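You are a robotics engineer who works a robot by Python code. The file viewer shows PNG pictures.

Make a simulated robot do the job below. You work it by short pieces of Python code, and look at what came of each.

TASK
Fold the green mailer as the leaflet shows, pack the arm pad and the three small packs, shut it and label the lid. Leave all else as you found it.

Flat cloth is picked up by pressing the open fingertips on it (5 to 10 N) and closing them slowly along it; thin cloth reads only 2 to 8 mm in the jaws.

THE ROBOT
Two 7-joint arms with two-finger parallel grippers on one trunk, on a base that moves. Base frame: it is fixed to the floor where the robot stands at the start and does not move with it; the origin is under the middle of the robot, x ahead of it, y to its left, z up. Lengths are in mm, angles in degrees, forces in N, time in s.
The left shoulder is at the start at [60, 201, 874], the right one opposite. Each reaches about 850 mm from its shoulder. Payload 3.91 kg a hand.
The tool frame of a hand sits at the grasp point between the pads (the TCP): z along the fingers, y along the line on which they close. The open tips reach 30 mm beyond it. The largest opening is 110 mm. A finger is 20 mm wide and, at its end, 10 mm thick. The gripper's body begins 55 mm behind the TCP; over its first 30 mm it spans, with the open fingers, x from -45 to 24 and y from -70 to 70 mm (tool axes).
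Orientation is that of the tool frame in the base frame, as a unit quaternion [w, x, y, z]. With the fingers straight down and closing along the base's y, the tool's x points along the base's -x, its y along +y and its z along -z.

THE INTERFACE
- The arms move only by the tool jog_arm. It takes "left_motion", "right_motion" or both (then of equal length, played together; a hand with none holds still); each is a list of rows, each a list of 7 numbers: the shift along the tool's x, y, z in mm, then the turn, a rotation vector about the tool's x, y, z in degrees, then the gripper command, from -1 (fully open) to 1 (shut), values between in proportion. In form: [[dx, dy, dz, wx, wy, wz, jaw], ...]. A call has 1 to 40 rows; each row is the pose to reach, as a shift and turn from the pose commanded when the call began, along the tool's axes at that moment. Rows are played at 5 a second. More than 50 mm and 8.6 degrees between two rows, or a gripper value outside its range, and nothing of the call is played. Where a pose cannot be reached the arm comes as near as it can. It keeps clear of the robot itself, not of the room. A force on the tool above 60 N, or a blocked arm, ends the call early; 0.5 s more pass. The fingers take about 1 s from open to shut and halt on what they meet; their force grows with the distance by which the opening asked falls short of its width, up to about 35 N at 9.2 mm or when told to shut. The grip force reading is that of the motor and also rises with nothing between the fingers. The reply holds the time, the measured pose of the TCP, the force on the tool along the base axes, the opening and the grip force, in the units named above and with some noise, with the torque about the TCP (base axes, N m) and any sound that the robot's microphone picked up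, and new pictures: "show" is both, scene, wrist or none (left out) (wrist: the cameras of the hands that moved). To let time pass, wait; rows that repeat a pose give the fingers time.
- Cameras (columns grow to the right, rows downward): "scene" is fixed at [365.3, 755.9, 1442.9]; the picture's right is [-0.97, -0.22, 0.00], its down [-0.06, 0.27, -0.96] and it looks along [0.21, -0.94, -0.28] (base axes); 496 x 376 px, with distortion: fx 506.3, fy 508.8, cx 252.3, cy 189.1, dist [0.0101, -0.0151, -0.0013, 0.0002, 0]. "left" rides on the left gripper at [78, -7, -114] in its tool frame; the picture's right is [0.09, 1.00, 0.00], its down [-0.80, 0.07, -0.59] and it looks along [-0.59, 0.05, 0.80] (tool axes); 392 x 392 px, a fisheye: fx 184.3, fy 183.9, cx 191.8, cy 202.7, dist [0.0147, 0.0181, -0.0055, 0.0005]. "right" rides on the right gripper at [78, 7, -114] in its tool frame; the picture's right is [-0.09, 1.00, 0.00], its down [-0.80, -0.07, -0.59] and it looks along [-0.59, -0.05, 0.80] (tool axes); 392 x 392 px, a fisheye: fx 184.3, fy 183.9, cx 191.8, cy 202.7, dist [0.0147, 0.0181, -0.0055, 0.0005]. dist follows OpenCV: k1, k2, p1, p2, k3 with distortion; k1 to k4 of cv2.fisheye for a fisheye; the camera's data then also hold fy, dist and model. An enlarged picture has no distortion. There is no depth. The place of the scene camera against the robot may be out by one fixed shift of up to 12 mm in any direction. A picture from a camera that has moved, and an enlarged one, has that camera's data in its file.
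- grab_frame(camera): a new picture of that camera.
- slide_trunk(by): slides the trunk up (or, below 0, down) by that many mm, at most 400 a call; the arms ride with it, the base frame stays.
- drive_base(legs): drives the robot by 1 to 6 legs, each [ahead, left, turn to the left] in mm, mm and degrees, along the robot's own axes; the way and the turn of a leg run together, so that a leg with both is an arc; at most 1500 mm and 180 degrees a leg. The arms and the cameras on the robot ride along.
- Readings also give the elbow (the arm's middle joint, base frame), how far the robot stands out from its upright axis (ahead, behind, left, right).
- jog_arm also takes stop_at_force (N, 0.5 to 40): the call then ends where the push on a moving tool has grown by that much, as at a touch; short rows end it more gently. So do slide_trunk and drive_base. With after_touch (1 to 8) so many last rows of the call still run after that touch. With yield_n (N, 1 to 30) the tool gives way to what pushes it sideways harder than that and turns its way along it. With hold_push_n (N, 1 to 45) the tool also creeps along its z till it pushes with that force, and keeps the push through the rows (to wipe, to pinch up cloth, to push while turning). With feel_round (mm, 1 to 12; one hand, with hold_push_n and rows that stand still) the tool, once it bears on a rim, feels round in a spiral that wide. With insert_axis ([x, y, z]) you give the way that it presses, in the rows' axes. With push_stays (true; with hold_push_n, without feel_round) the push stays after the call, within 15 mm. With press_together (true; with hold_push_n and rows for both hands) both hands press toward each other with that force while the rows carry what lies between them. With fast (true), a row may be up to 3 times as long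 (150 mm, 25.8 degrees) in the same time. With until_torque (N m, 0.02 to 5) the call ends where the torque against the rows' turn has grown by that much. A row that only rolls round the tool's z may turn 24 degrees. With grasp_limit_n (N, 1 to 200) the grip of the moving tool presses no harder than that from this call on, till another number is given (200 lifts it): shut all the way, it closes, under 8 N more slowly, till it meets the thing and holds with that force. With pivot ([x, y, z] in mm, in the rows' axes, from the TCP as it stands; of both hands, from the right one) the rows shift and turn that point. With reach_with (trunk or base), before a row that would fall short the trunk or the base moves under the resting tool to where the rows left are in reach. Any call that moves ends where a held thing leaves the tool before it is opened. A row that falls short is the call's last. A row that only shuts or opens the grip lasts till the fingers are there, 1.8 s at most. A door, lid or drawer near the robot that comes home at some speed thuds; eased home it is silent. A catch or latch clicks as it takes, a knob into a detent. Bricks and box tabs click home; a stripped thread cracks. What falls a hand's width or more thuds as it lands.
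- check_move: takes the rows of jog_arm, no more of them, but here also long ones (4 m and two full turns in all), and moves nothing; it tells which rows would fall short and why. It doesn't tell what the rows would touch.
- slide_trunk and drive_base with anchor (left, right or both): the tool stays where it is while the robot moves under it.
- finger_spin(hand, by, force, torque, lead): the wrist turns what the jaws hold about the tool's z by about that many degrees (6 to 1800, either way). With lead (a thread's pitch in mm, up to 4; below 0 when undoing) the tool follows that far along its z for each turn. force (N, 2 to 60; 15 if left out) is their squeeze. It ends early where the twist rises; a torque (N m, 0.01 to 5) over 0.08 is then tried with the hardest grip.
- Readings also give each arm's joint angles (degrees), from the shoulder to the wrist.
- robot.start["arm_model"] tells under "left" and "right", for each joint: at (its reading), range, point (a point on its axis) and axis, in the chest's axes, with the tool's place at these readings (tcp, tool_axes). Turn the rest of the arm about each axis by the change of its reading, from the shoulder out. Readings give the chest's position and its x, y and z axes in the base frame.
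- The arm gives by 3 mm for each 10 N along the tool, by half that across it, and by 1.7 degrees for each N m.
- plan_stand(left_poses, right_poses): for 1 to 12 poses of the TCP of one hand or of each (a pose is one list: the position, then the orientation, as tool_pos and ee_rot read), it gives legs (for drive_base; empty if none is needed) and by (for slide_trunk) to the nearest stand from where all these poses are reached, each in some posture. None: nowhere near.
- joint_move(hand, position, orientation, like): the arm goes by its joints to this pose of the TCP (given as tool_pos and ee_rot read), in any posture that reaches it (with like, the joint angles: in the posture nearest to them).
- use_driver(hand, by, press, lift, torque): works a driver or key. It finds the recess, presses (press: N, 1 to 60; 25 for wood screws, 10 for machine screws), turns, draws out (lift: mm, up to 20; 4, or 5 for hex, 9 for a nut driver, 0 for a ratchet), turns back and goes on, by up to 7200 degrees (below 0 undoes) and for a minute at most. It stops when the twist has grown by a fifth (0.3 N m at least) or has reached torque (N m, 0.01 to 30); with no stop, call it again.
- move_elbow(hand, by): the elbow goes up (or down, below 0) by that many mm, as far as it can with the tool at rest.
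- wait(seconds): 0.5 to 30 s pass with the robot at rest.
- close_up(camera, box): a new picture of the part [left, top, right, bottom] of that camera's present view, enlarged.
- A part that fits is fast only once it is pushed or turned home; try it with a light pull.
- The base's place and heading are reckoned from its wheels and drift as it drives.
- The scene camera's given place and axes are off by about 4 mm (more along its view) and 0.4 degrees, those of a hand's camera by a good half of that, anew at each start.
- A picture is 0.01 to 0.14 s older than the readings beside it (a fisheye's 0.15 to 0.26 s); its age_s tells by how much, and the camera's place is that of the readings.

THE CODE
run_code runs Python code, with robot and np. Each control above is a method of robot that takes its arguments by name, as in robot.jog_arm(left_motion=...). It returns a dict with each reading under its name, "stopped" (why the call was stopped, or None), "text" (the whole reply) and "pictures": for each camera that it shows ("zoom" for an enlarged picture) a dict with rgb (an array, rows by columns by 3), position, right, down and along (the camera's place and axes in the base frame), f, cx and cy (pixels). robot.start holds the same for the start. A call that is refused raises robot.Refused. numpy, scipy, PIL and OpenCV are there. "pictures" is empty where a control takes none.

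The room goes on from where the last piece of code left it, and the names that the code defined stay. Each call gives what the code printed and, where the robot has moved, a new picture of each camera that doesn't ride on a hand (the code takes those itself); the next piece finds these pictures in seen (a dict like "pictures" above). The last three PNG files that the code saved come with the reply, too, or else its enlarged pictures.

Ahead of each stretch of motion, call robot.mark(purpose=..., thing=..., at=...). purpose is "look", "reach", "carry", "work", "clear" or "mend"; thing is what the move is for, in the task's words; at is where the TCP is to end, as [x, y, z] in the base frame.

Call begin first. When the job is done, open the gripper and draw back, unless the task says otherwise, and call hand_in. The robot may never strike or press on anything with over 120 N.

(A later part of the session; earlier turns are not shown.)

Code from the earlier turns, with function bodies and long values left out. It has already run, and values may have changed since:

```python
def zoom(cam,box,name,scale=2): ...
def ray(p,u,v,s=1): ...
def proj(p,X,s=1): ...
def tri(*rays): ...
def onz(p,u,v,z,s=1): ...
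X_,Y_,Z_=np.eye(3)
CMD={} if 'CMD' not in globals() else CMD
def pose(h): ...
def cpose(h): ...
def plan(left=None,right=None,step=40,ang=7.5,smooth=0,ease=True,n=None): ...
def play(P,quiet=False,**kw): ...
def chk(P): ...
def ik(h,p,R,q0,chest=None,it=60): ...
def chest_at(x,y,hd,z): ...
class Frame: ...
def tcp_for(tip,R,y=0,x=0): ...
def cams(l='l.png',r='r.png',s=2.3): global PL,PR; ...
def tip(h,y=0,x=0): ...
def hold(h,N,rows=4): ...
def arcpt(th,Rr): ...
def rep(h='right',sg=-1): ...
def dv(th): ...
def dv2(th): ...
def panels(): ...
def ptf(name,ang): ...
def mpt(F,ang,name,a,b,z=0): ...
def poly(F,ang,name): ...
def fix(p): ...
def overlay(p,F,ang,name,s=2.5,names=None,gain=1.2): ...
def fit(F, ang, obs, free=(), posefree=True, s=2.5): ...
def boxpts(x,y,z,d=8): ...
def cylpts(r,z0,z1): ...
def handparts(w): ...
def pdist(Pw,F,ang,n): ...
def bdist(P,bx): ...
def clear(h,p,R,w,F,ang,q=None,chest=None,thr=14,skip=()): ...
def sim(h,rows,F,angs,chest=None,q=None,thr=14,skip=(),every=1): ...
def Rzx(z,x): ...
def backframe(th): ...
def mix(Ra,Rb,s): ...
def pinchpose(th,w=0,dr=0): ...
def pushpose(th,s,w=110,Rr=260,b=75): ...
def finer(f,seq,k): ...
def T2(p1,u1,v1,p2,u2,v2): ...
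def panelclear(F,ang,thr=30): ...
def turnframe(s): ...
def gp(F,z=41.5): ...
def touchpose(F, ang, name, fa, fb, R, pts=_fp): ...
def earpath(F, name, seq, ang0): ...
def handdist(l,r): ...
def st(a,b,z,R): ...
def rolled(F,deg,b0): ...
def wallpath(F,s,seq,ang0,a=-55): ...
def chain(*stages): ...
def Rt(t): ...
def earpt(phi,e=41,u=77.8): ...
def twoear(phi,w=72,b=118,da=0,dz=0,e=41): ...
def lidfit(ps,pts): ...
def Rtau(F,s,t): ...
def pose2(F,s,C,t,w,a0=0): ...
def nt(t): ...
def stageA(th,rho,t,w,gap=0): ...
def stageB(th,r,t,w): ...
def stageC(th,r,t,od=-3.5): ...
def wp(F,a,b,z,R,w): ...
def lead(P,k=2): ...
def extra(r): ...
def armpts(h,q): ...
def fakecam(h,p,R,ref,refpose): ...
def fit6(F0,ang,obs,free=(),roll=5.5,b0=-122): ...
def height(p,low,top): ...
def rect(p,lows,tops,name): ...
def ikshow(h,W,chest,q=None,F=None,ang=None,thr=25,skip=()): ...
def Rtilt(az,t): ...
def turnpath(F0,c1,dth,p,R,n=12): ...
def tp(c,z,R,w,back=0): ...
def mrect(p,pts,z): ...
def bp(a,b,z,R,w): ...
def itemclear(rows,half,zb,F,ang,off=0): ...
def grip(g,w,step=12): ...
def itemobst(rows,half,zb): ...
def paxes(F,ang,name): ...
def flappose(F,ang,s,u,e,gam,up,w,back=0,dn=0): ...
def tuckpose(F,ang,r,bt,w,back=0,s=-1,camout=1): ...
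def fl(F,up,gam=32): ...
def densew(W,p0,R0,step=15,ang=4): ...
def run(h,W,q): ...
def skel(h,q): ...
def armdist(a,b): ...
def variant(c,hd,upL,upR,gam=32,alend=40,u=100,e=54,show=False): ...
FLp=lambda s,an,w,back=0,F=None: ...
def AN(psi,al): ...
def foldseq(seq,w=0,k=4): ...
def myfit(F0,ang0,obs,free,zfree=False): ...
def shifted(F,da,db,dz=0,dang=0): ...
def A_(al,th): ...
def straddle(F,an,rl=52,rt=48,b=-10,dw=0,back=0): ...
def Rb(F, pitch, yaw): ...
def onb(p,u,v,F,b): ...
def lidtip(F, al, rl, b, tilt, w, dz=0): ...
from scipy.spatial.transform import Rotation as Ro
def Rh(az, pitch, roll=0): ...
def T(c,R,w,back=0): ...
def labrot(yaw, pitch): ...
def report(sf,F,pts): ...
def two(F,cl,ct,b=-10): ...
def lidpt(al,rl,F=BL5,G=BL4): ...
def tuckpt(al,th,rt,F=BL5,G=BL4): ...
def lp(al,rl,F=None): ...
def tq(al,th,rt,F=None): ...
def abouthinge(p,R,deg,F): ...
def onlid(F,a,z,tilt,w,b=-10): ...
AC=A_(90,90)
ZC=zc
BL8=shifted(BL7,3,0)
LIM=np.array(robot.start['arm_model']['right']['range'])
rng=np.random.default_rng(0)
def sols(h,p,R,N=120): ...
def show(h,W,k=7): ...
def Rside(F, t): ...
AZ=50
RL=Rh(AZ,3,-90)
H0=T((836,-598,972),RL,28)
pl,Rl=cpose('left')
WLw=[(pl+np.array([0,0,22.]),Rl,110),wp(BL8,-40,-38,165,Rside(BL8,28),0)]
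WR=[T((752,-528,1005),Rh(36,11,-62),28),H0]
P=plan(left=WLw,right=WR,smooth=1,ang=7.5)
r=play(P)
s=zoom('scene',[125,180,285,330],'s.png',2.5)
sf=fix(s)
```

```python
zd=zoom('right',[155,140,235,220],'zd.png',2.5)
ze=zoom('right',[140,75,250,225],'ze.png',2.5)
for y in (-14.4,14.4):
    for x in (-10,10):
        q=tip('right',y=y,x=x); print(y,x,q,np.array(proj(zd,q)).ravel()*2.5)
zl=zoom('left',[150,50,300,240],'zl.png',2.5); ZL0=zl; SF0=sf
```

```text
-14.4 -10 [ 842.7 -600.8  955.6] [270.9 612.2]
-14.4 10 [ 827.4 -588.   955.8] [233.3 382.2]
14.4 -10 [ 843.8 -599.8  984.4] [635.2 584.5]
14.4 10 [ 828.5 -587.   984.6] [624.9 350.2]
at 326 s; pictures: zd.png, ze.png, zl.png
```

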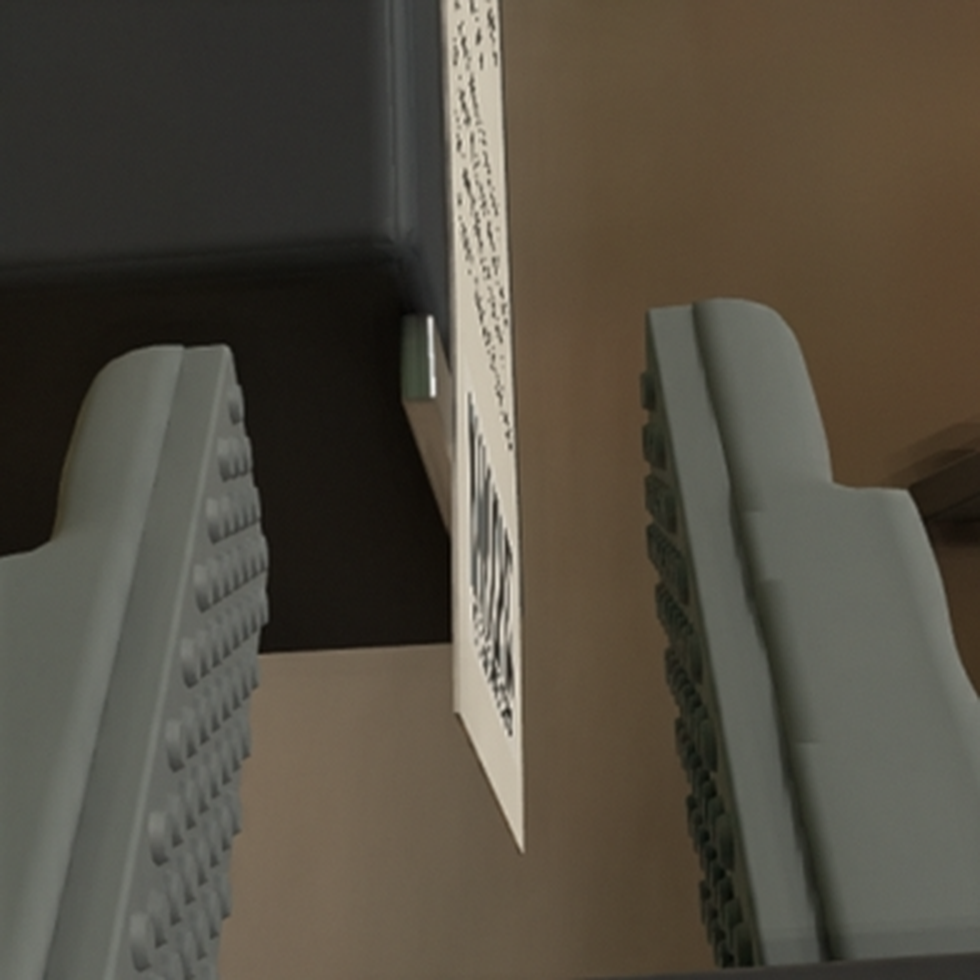

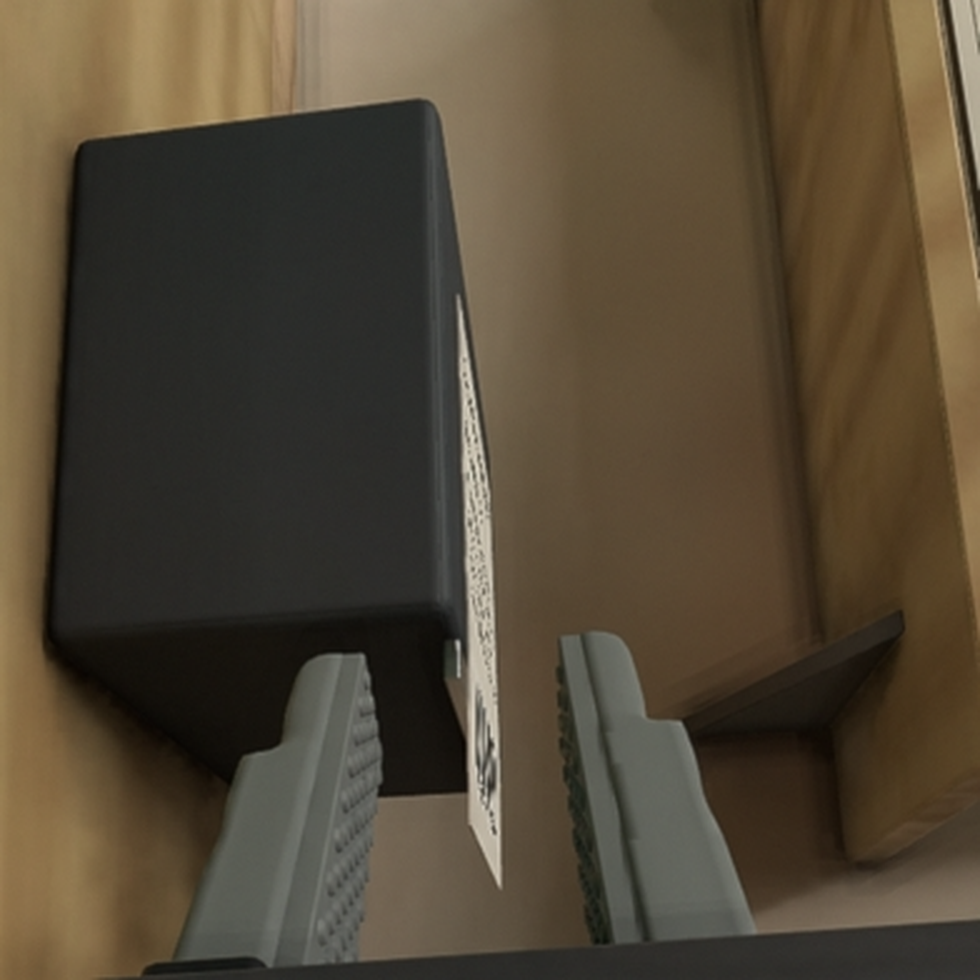

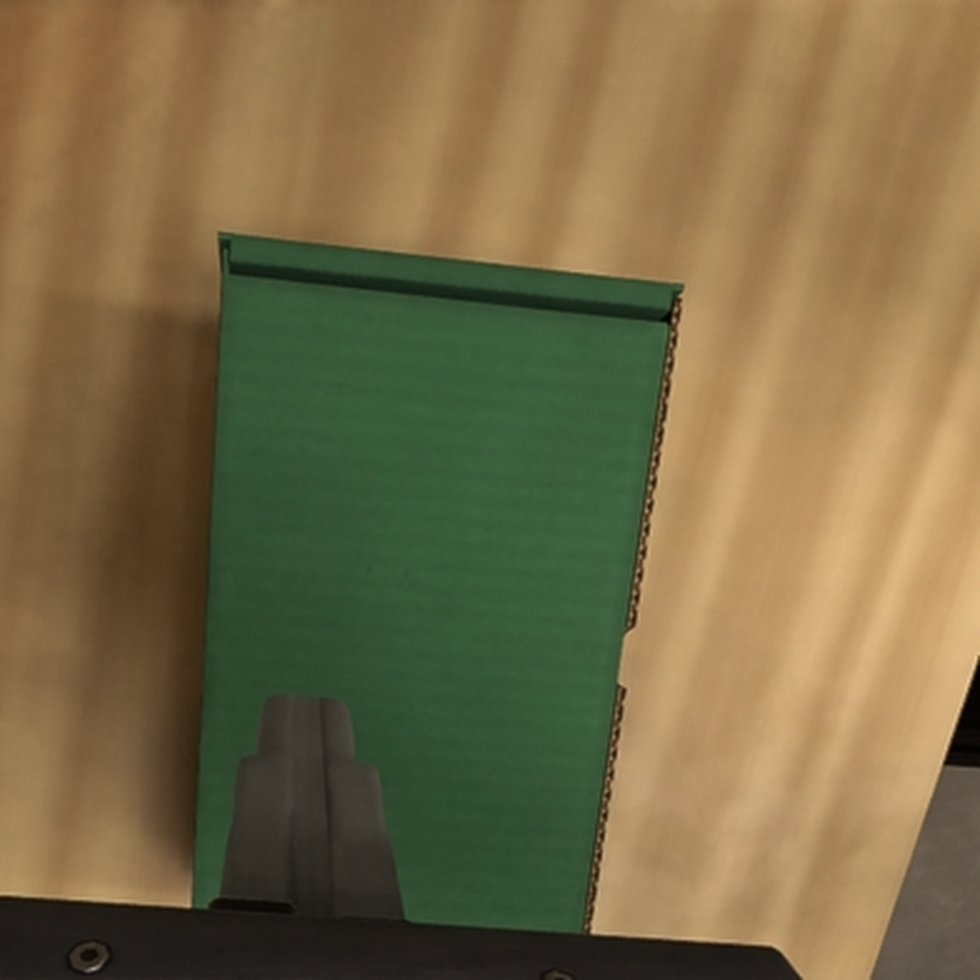

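```python
def camcor(p,d=2.6):
    q=dict(p); 
    return q
def shiftcam(p,R,v):
    q=dict(p); q['position']=np.array(p['position'])+R@np.array(v); return q
# right camera sees the finger tips ~2.6 mm too far up its picture: shift it along its 'down'
cdown=np.array([-0.80,-0.07,-0.59]); cright=np.array([-0.09,1,0])
Rn=pose('right')[1]; Rc=Rh(19,20,-24)
for d in (0,2.6):
    a=shiftcam(zd,Rn,cdown*d-cright*0.6*(d>0)); b=shiftcam(ZC,Rc,cdown*d-cright*0.6*(d>0)); e=shiftcam(ze,Rn,cdown*d-cright*0.6*(d>0))
    print(d,np.array(proj(a,tip('right',x=10))).ravel()*2.5)
    for nm,pa,ua,ub in [('nearfree',a,(457,712),(699,716)),('farfree',a,(523,852),(695,548)),('plate',a,(437,399),(613,696)),('near+',e,(458,294),(314,495))]:
        print('  ',nm,tri(ray(pa,*ua,2.5),ray(b,*ub,2.5)))
print(cpose('right')[0],pose('right')[0])
```

```text
0 [428.1 366.3]
   nearfree (array([ 864.8, -604.4,  969.3]), array([1.5, 1.5]))
   farfree (array([ 941.1, -601.7,  969.6]), array([1.6, 1.6]))
   plate (array([ 852.7, -579.9,  969.3]), array([1.3, 1.3]))
   near+ (array([ 859.8, -490.2,  970.2]), array([1.7, 1.7]))
2.6 [436.3 330.9]
   nearfree (array([ 864.5, -606.6,  967.8]), array([0.5, 0.5]))
   farfree (array([ 941. , -603.8,  968.1]), array([0.6, 0.6]))
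   plate (array([ 852.7, -582. ,  967.7]), array([0.2, 0.2]))
   near+ (array([ 860.3, -491.8,  968.5]), array([0.5, 0.5]))
[ 816.7 -620.9  973.6] [ 816.4 -616.9  971.6]
at 326 s; pictures: none, as the robot has not moved
```

```python
CMD.pop('right',None)
G0=T((904,-590.5,968.2),RL,28)
P=chain(dict(right=[T((885,-594,968.6),RL,28),G0],n=5),dict(right=[(G0[0],G0[1],0)],n=3))
P['right']=[(x[0],x[1],w) for x,w in zip(P['right'],[28,28,28,28,28,0,0,0])]
chk(P)
robot.mark(purpose='reach',thing='label (its free end on the dispenser)',at=[float(v) for v in G0[0]])
r=play(P); extra(r); print(tip('right'))
zd=zoom('right',[140,110,250,225],'zd.png',2.5)
s=zoom('scene',[135,170,235,245],'s.png',2.5)
```

```text
every row is in reach
t 328.0 stopped: None ['left_mean force: [-0.22, -0.07, -0.23]', 'right_mean force: [0.2, 0.02, 0.14]', 'stops so far: 1']
l [ 753.2 -141.9 1082.8] z [0.065, -0.457, -0.887] F [0.1, -0.9, -0.2] T [-0.01, -0.01, 0.02] w 0.0 27.2 q [8.0, 65.0, 50.0, 46.0, 144.0, -82.0, -69.0] el [433.0, 31.0, 1256.0]
r [ 884.4 -613.4  969.4] z [0.639, 0.768, -0.046] F [0.5, 0.2, -0.5] T [0.01, -0.2, 0.0] w 0.5 35.4 q [30.0, 71.0, -29.0, 50.0, -73.0, -84.0, 139.0] el [554.0, -641.0, 1184.0]
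EXTRA []
[ 903.6 -590.4  968. ]
at 328 s; pictures: scene, zd.png, s.png
```

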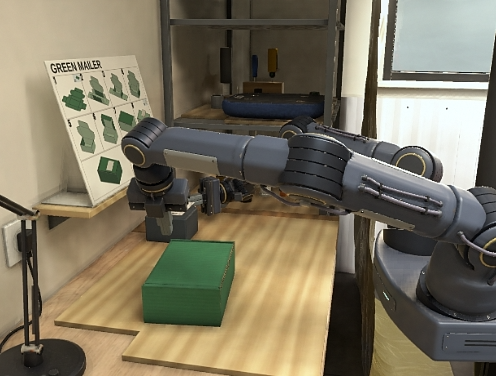

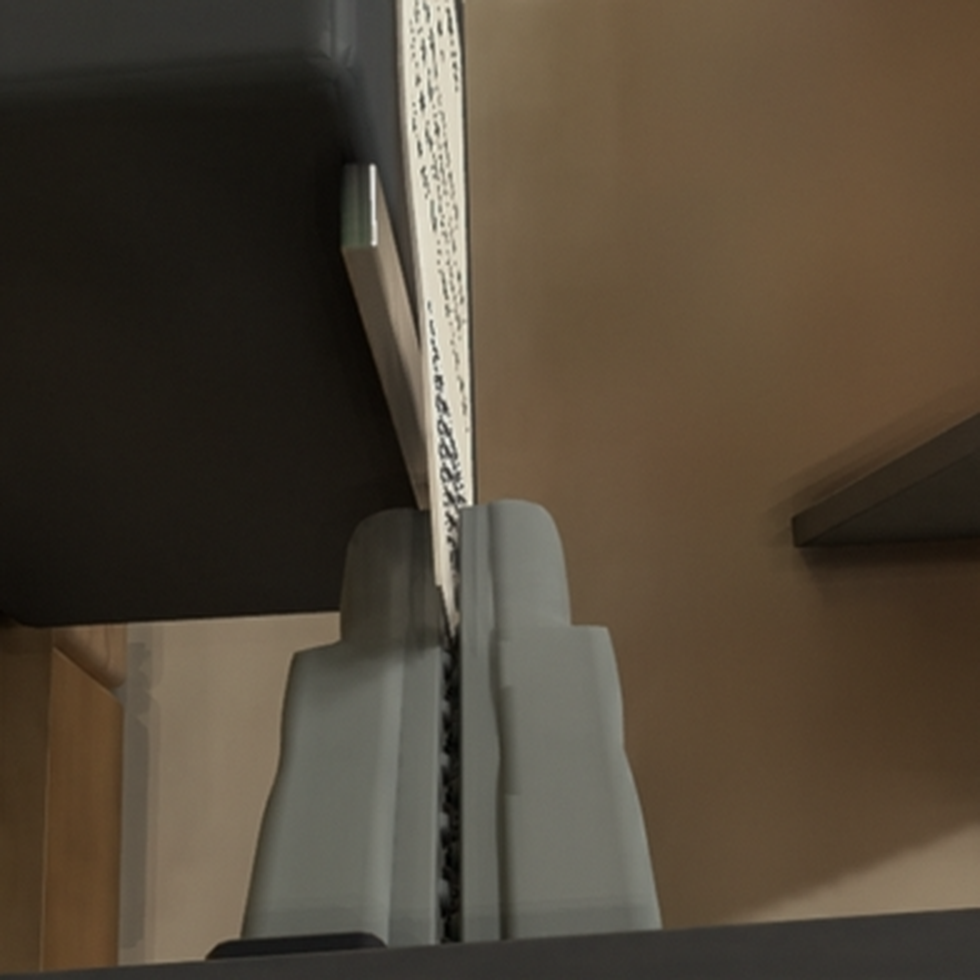

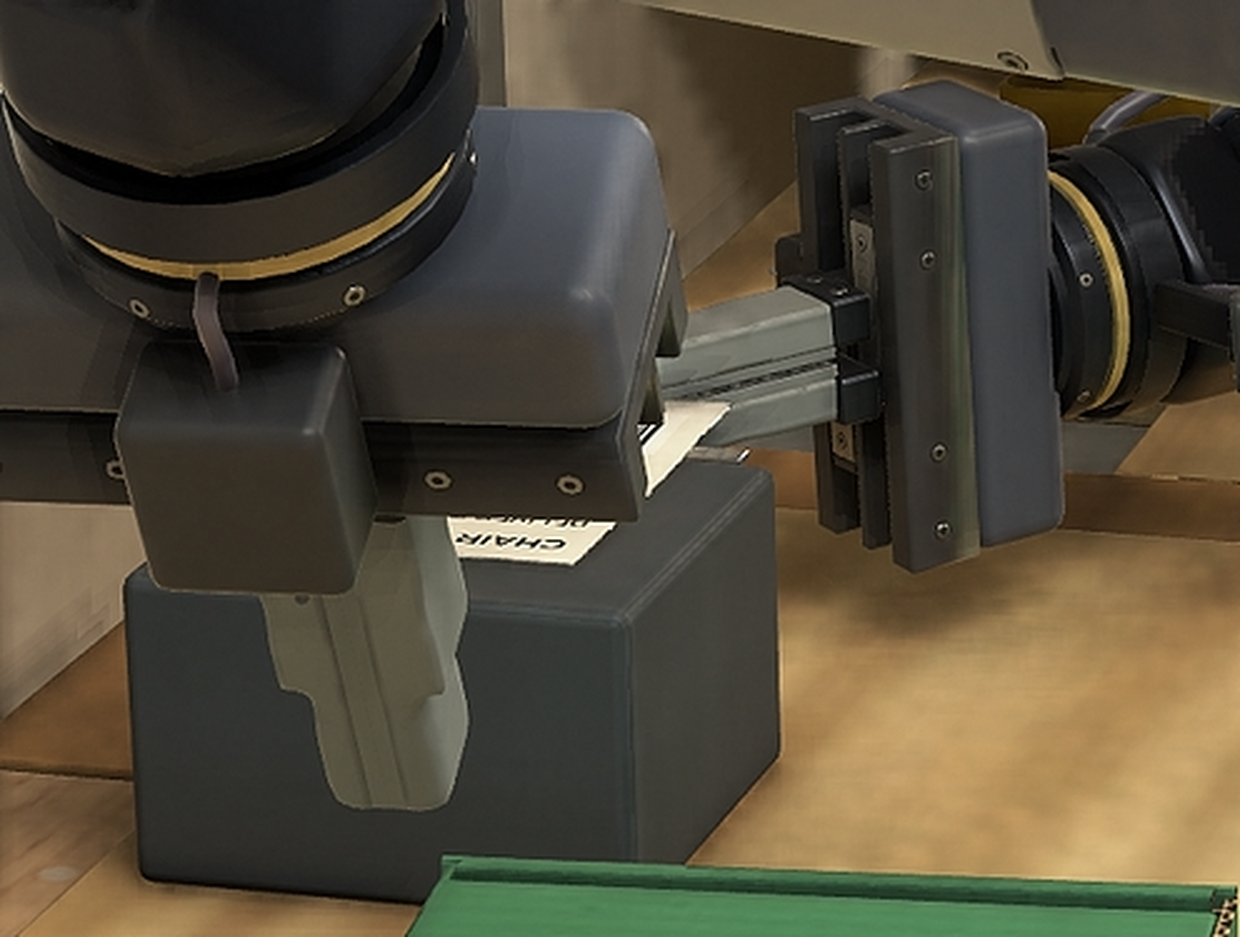

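```python
GRIP=(pose('right')[0].copy(),pose('right')[1].copy())
p0,R0=cpose('right')
rows=[(p0+np.array([dx,dy,dz]),R0,0) for dx,dy,dz in [(0,-2,4),(0,-4,9),(0,-6,14),(0,-8,19),(0,-9,24),(0,-10,29),(0,-10,34)]]
robot.mark(purpose='carry',thing='label (off its dispenser)',at=[float(v) for v in rows[-1][0]])
r=play({'right':rows},stop_at_force=14); extra(r); print(tip('right'))
zd=zoom('right',[110,60,270,230],'zd.png',2.5)
s=zoom('scene',[135,160,235,245],'s.png',2.5)
```

```text
t 329.8 stopped: None ['stops so far: 1']
l [ 753.2 -141.9 1082.8] z [0.065, -0.457, -0.887] F [-0.1, 0.2, -1.3] T [0.0, 0.0, 0.03] w 0.0 27.6 q [8.0, 65.0, 50.0, 46.0, 144.0, -82.0, -69.0] el [433.0, 31.0, 1256.0]
r [ 884.2 -622.7 1003.8] z [0.639, 0.767, -0.049] F [0.5, 0.6, -0.4] T [0.03, -0.03, -0.02] w 0.5 34.5 q [29.0, 66.0, -30.0, 52.0, -74.0, -84.0, 142.0] el [545.0, -641.0, 1210.0]
EXTRA []
[ 903.4 -599.7 1002.3]
at 330 s; pictures: scene, zd.png, s.png
```

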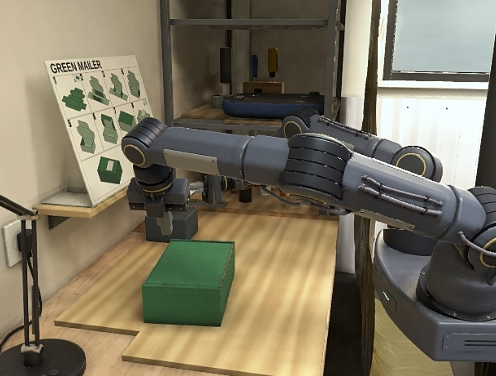

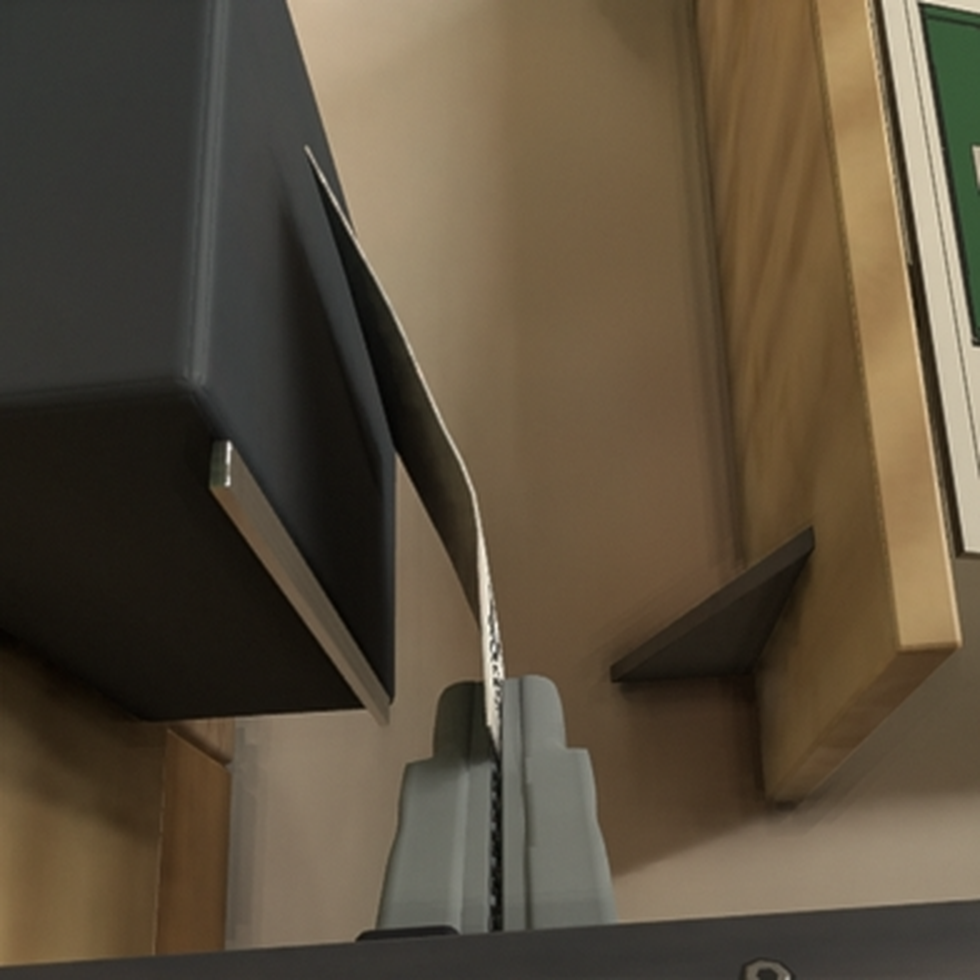

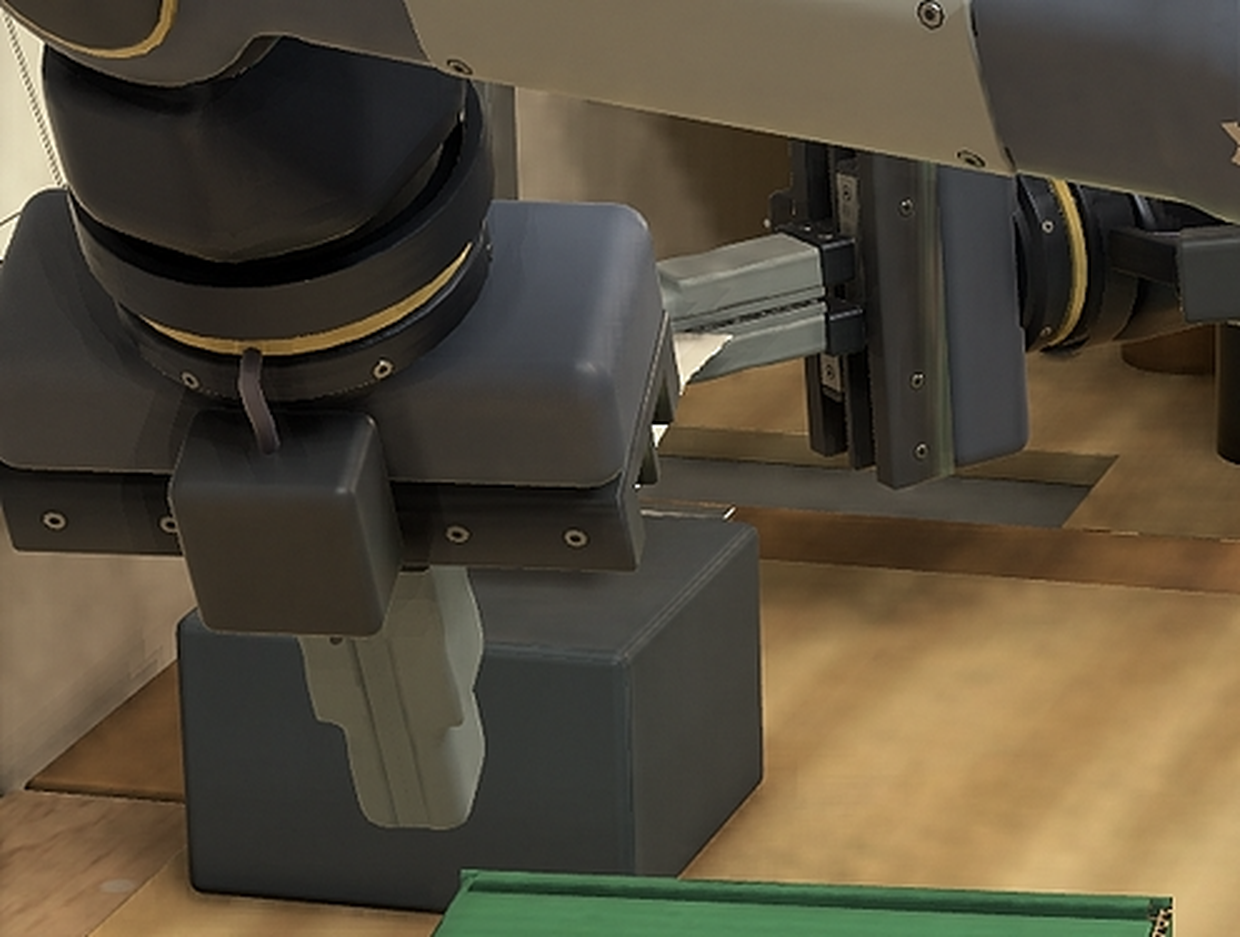

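```python
Rn=pose('right')[1]; a=shiftcam(zd,Rn,cdown*2.6-cright*0.6)
def onplane(p,u,v,c,n):
    o,d=ray(p,u,v,2.5); return o+d*((np.array(c)-o)@n)/(d@n)
nl=np.array([np.cos(np.radians(2.1)),np.sin(np.radians(2.1)),0])
dp=pose('right')[0]-GRIP[0]
for uv in [(305,147),(383,292),(430,392),(468,478),(480,540),(488,722)]:
    print(uv,onplane(a,*uv,np.array([864.5,-606.6,968])+dp,nl)-dp)
zt=BL8.c[2]+81.3
for nm,uv in [('back R',(219,233)),('front R',(684,286)),('notch',(629,657)),('front edge',(595,930)),('back edge',(193,905))]:
    print(nm,BL8.inv(onz(ZL0,*uv,zt,2.5)))
print('left tips',np.array(proj(ZL0,tip('left',x=10))).ravel()*2.5)
report(SF0,BL8,[('top back L',(220,659),-122),('top front L',(718,682),-122),('top front R',(807,384),122),('top back R',(407,368),122),('lid front L',(708,666),-110),('lid back L',(238,644),-110)])
```

```text
(305, 147) [ 860.4 -494.8  938.9]
(383, 292) [ 861.6 -527.5  953.4]
(430, 392) [ 862.3 -547.9  961.4]
(468, 478) [ 863.  -564.3  967.4]
(480, 540) [ 863.4 -575.4  969.2]
(488, 722) [ 864.5 -605.4  969.9]
back R [-75.4 121.3  81.3]
front R [ 81.7 122.4  81.3]
notch [82.2 -0.4 81.3]
front edge [  85.1 -104.3   81.3]
back edge [ -71.2 -104.8   81.3]
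left tips [302.  701.1]
top back L [ -77.4 -122.    83.2]
top front L [  79. -122.   82.]
top front R [ 78.1 122.   81.1]
top back R [-76.8 122.   82.5]
lid front L [  74.1 -110.    81. ]
lid back L [ -75.3 -110.    82.4]
at 330 s; pictures: none, as the robot has not moved
```

```python
BL9=shifted(BL8,2,0,0,0.5)
Gp,GR=GRIP; tipG=Gp+30*GR[:,2]
LABC=np.array([900.65,-547.8,968.2]); LAZ=92.1
def labpose(c,az,pitch=0,w=0):
    # tool pose that puts the (unbent) label's centre at c, its axis (pinched -> far end) along az, far end pitched down about the pinch
    Rz=Ro.from_rotvec([0,0,np.radians(az-LAZ)]).as_matrix(); t=np.array(c,float)+Rz@(tipG-LABC)
    l=np.array([np.cos(np.radians(az)),np.sin(np.radians(az)),0]); Rp=Ro.from_rotvec(np.cross(Z_,l)*np.radians(pitch)).as_matrix()
    return T(t,Rp@Rz@GR,w)
azB=BL9.ang+180
Hov=labpose(BL9(-2.5,19,83.6+30+17),azB)
WR=[labpose((868,-548,1026),86),labpose((790,-410,1040),56),labpose((738,-290,1036),25),Hov]
P=plan(right=WR,smooth=1,ang=6.5,step=36); print(len(P['right'])); chk(P)
q=sim('right',P['right'],BL9,[AC]*40,thr=30,every=1)
pl=cpose('left'); print([round(float(handdist((pl[0],pl[1],0),b))) for b in P['right']])
print(BL9.inv(Hov[0]+30*Hov[1][:,2]))
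```

```text
16
every row is in reach
0 [ 869. -619. 1013.] q [ 27  62 -30  61 -73 -83 137]  el [ 544. -636. 1234.] ['f-/label:26', 'body/rack:23']
1 [ 842. -607. 1028.] q [ 24  55 -30  76 -70 -81 130]  el [ 530. -628. 1275.] []
2 [ 823. -579. 1030.] q [ 20  51 -29  88 -64 -77 121]  el [ 520. -614. 1303.] []
3 [ 804. -550. 1033.] q [ 16  48 -27  99 -56 -75 112]  el [ 510. -601. 1324.] []
4 [ 785. -522. 1035.] q [ 12  46 -25 108 -45 -73 103]  el [ 503. -588. 1339.] []
5 [ 765. -494. 1038.] q [  7  45 -22 116 -33 -74  95]  el [ 498. -572. 1350.] []
6 [ 746. -465. 1040.] q [  2  45 -19 122 -20 -76  87]  el [ 497. -552. 1356.] []
7 [ 730. -436. 1041.] q [ -4  47 -15 125  -5 -80  81]  el [ 499. -525. 1356.] []
8 [ 717. -405. 1040.] q [-10  50 -10 126  12 -84  76]  el [ 501. -493. 1353.] []
9 [ 704. -375. 1039.] q [-15  53  -4 124  27 -89  72]  el [ 502. -461. 1346.] ['body/front:25', 'body/earfL:26', 'body/outL:23', 'body/spineL:26']
10 [ 690. -344. 1038.] q [-20  57   1 120  40 -93  69]  el [ 500. -429. 1338.] ['body/front:20', 'body/lid:25', 'body/tuck:24', 'body/earfL:26', 'body/outL:26', 'body/spineL:26', 'body/inL:26']
11 [ 677. -314. 1038.] q [-24  61   5 114  52 -97  65]  el [ 497. -399. 1327.] ['body/front:24', 'body/lid:29', 'body/tuck:28']
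12 [ 668. -281. 1035.] q [ -28   66    8  106   61 -101   62]  el [ 493. -370. 1312.] ['body/front:22', 'body/lid:27', 'body/tuck:26']
13 [ 663. -248. 1031.] q [ -31   71   10   95   67 -104   57]  el [ 487. -341. 1292.] ['body/front:16', 'body/lid:22', 'body/tuck:21']
14 [ 659. -223. 1028.] q [ -34   75   11   87   72 -106   54]  el [ 480. -318. 1276.] ['body/front:12', 'body/lid:18', 'body/tuck:17']
15 [ 657. -209. 1026.] q [ -36   78   11   82   74 -108   52]  el [ 475. -306. 1267.] ['body/front:10', 'body/lid:15', 'body/tuck:14']
[444, 427, 397, 361, 325, 291, 261, 229, 199, 170, 146, 128, 110, 97, 89, 83]
[ 40.1  20.4 130.4]
at 330 s; pictures: scene
```

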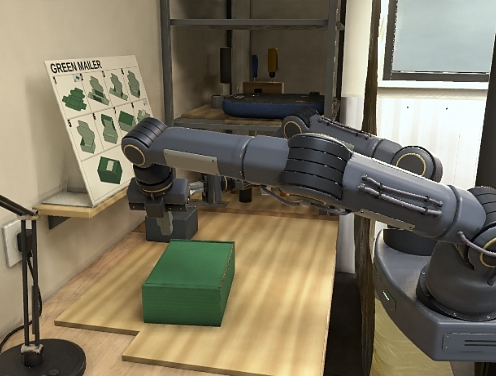

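```python
robot.mark(purpose='carry',thing='label (to the mailer lid)',at=[float(v) for v in Hov[0]])
r=play(P); extra(r); print(BL9.inv(tip('right')))
zl=zoom('left',[150,50,300,240],'zl.png',2.5)
zr=zoom('right',[100,50,290,240],'zr.png',2.5)
s=zoom('scene',[125,180,285,330],'s.png',2.5); sf=fix(s)
```

```text
t 334.2 stopped: None ['stops so far: 1']
l [ 753.8 -139.9 1082.8] z [0.066, -0.459, -0.886] F [0.1, -0.1, -0.1] T [0.0, -0.01, 0.0] w 0.0 27.3 q [8.0, 65.0, 50.0, 46.0, 144.0, -82.0, -69.0] el [436.0, 31.0, 1257.0]
r [ 655.9 -210.6 1026.9] z [0.839, -0.543, -0.038] F [0.5, 0.7, -0.9] T [0.01, 0.0, -0.01] w 0.5 34.8 q [-42.0, 77.0, 1.0, 83.0, 82.0, -100.0, 55.0] el [440.0, -286.0, 1285.0]
EXTRA []
[ 41.5  21.5 131.7]
at 334 s; pictures: scene, zl.png, zr.png, s.png
```

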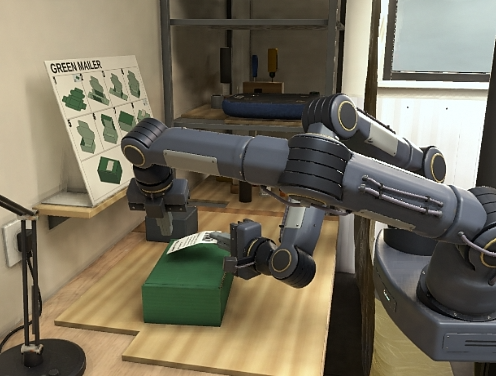

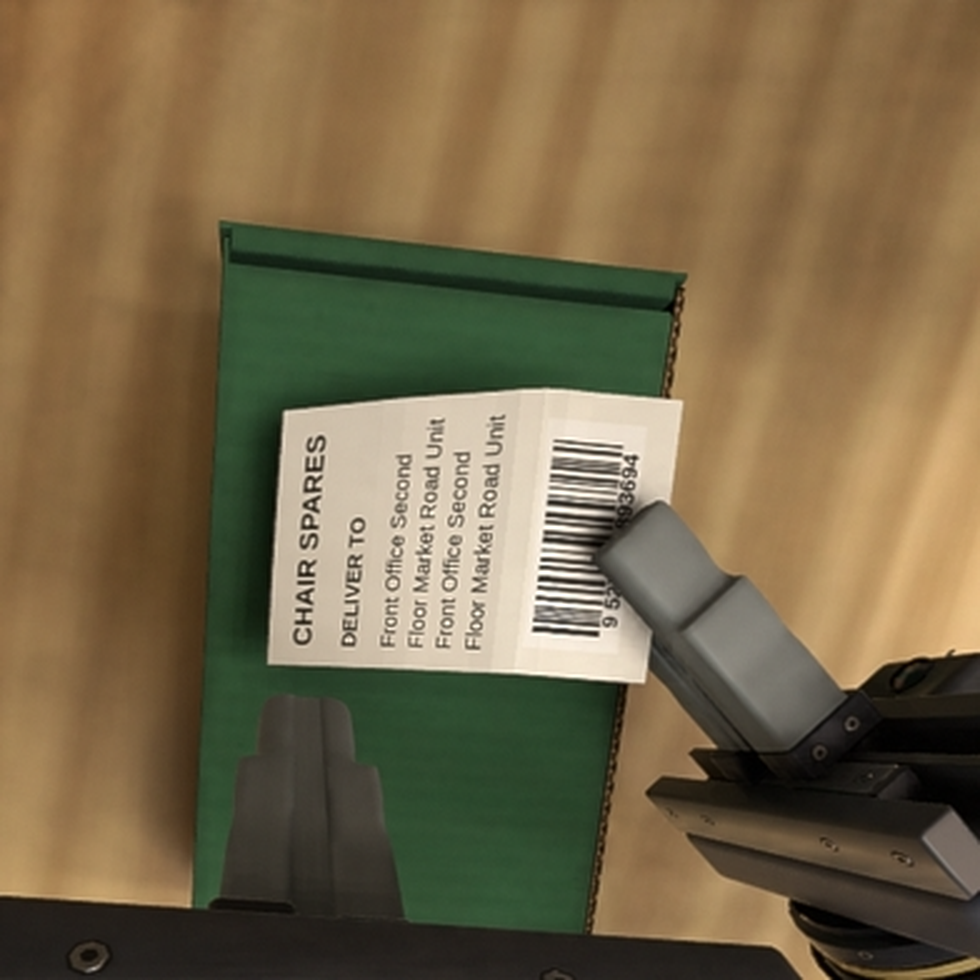

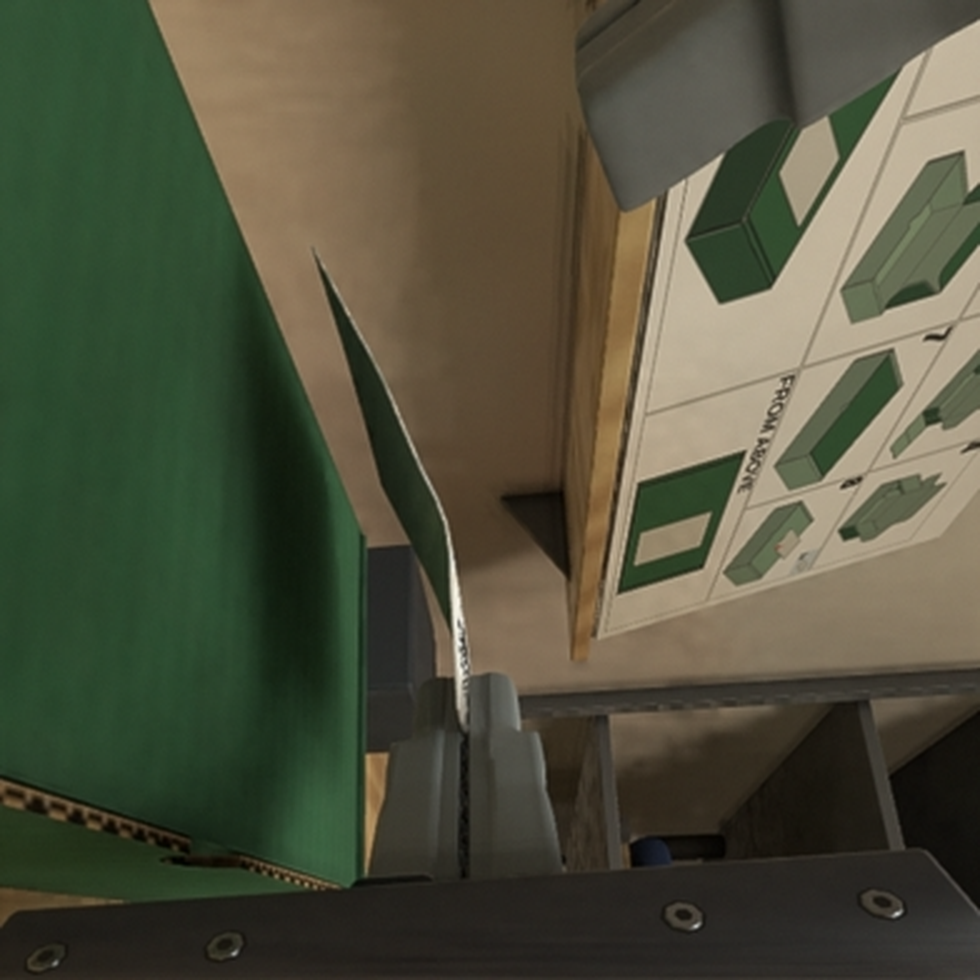

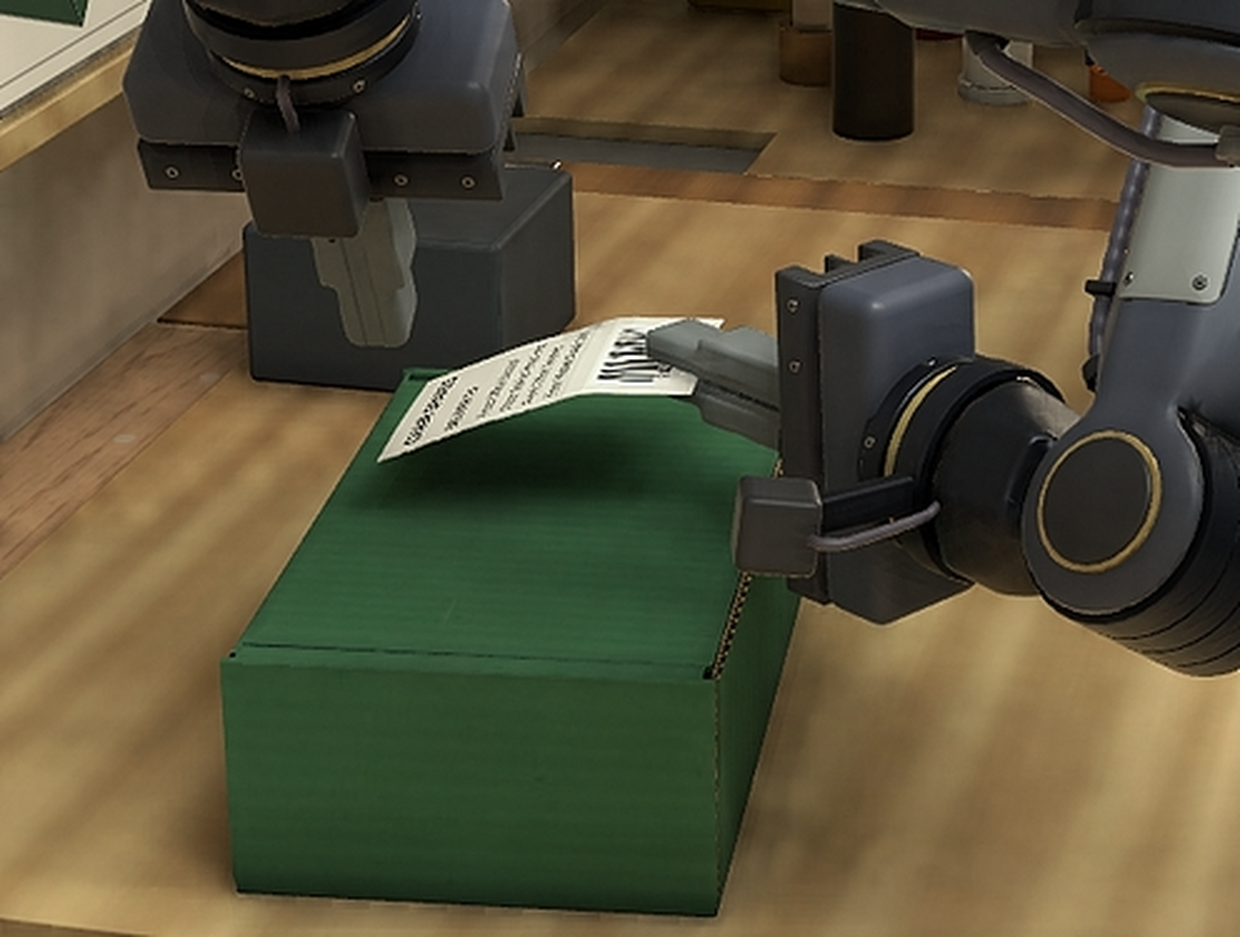

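```python
zt=BL9.c[2]+81.8
bR=onz(zl,219,221,zt,2.5); fR=onz(zl,687,274,zt,2.5); fE=onz(zl,596,932,zt,2.5); bE=onz(zl,193,905,zt,2.5)
for nm,q in [('backR',bR),('frontR',fR),('frontE',fE),('backE',bE)]: print(nm,BL9.inv(q))
bdir=(bR-bE)/np.linalg.norm(bR-bE)+(fR-fE)/np.linalg.norm(fR-fE); bdir/=np.linalg.norm(bdir)
cc=(bR+fR)/2-122.1*bdir; BX=Frame((cc[0],cc[1]),np.degrees(np.arctan2(bdir[1],bdir[0]))-90,BL9.c[2]); print(BL9.inv(BX.c),BX.ang,BL9.ang)
report(sf,BL9,[('far L',(377,462),-19),('far R',(428,380),57),('near L',(690,395),-17),('near R',(724,320),59),('top back L',(220,659),-122),('top front L',(718,682),-122)])
for zf,zn in [(101,131),(104,134)]:
    Q=[BX.inv(onz(zl,*uv,BX.c[2]+z,2.5)) for uv,z in [((268,664),zf),((283,410),zf),((645,683),zn),((683,401),zn)]]
    print(np.array(Q),np.linalg.norm(Q[0]-Q[1]),np.linalg.norm(Q[2]-Q[3]))
a=shiftcam(zr,pose('right')[1],cdown*2.6-cright*0.6)
print('tri far L',[BX.inv(tri(ray(zl,268,664,2.5),ray(a,313,247,2.5))[0])],'far R',BX.inv(tri(ray(zl,283,410,2.5),ray(a,383,487,2.5))[0]))
print('box back R corner tri',BX.inv(tri(ray(zl,219,221,2.5),ray(a,366,535,2.5))[0]))
```

```text
backR [-76.7 122.7  81.8]
frontR [ 80.8 122.5  81.8]
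frontE [  81.9 -108.2   81.8]
backE [ -74.5 -106.4   81.8]
[2.9 0.5 0. ] -170.8927174492547 -171.3
far L [-54.3 -19.  105.9]
far R [-53.8  57.  104.9]
near L [ 53.1 -17.  132.8]
near R [ 54.5  59.  130.5]
top back L [ -80.3 -122.    83.5]
top front L [  75.8 -122.    81.6]
[[-54.9 -17.8 101. ]
 [-54.6  59.7 101. ]
 [ 56.  -18.4 131. ]
 [ 55.7  58.1 131. ]] 77.50964226058434 76.58070804259845
[[-54.9 -18.  104. ]
 [-54.6  58.4 104. ]
 [ 54.3 -18.7 134. ]
 [ 54.   56.7 134. ]] 76.47526091369046 75.40133368875966
tri far L [array([-55.4, -18.6, 101.9])] far R [-55.3  59.1 100.8]
box back R corner tri [-80.5 122.1  80.1]
at 334 s; pictures: none, as the robot has not moved
```

```python
pr,Rr=cpose('right')
d=BX.R@np.array([-1.5,-0.7,-26])
Rt=(pr+d,Rr,0)
pl,Rl=cpose('left')
Rw=Rside(BX,18)
L1=wp(BX,-46,8,118,Rside(BX,21),0); L2=wp(BX,-46.5,24,96,Rw,0)
P=chain(dict(right=[(pr+d*0.85,Rr,0)],left=[L1],n=5),dict(right=[Rt],left=[L2],n=3))
chk(P); q=sim('left',P['left'],BX,[AC]*40,thr=20,every=2)
print([round(float(handdist(a_,b_))) for a_,b_ in zip(P['left'],P['right'])])
robot.mark(purpose='carry',thing='label (lay its far end on the lid)',at=[float(v) for v in Rt[0]])
r=play(P); extra(r); print(BX.inv(tip('right')),BX.inv(tip('left')))
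zl=zoom('left',[110,30,330,240],'zl.png',2.5)
zr=zoom('right',[100,50,290,240],'zr.png',2.5)
s=zoom('scene',[125,180,285,330],'s.png',2.5); sf=fix(s)
```

```text
every row is in reach
0 [ 754. -149. 1079.] q [  7  65  49  46 143 -81 -68]  el [ 440.   27. 1255.] []
2 [ 758. -173. 1056.] q [  3  67  47  47 141 -78 -65]  el [ 451.    8. 1251.] []
4 [ 761. -190. 1040.] q [  1  69  45  46 139 -77 -63]  el [ 458.   -7. 1246.] []
6 [ 763. -202. 1026.] q [ -1  71  43  45 137 -76 -61]  el [ 464.  -19. 1241.] ['f+/lid:16', 'f-/lid:16']
7 [ 764. -207. 1019.] q [ -2  72  43  45 137 -76 -61]  el [ 467.  -25. 1239.] ['f+/lid:9', 'f-/lid:9']
[79, 72, 67, 65, 65, 63, 61, 60]
t 336.3 stopped: None ['stops so far: 1']
l [ 763.6 -205.8 1015.7] z [0.043, -0.306, -0.951] F [-1.0, 0.4, -0.9] T [-0.01, 0.0, -0.04] w 0.0 27.5 q [-1.0, 72.0, 43.0, 45.0, 136.0, -76.0, -61.0] el [466.0, -27.0, 1238.0]
r [ 656.8 -210.   999.5] z [0.839, -0.543, -0.038] F [0.9, -0.6, 0.7] T [0.01, 0.01, 0.03] w 0.5 34.6 q [-42.0, 81.0, 0.0, 81.0, 82.0, -100.0, 56.0] el [447.0, -276.0, 1264.0]
EXTRA []
[ 37.7  20.3 104.3] [-46.   22.3  93.1]
at 336 s; pictures: scene, zl.png, zr.png, s.png
```

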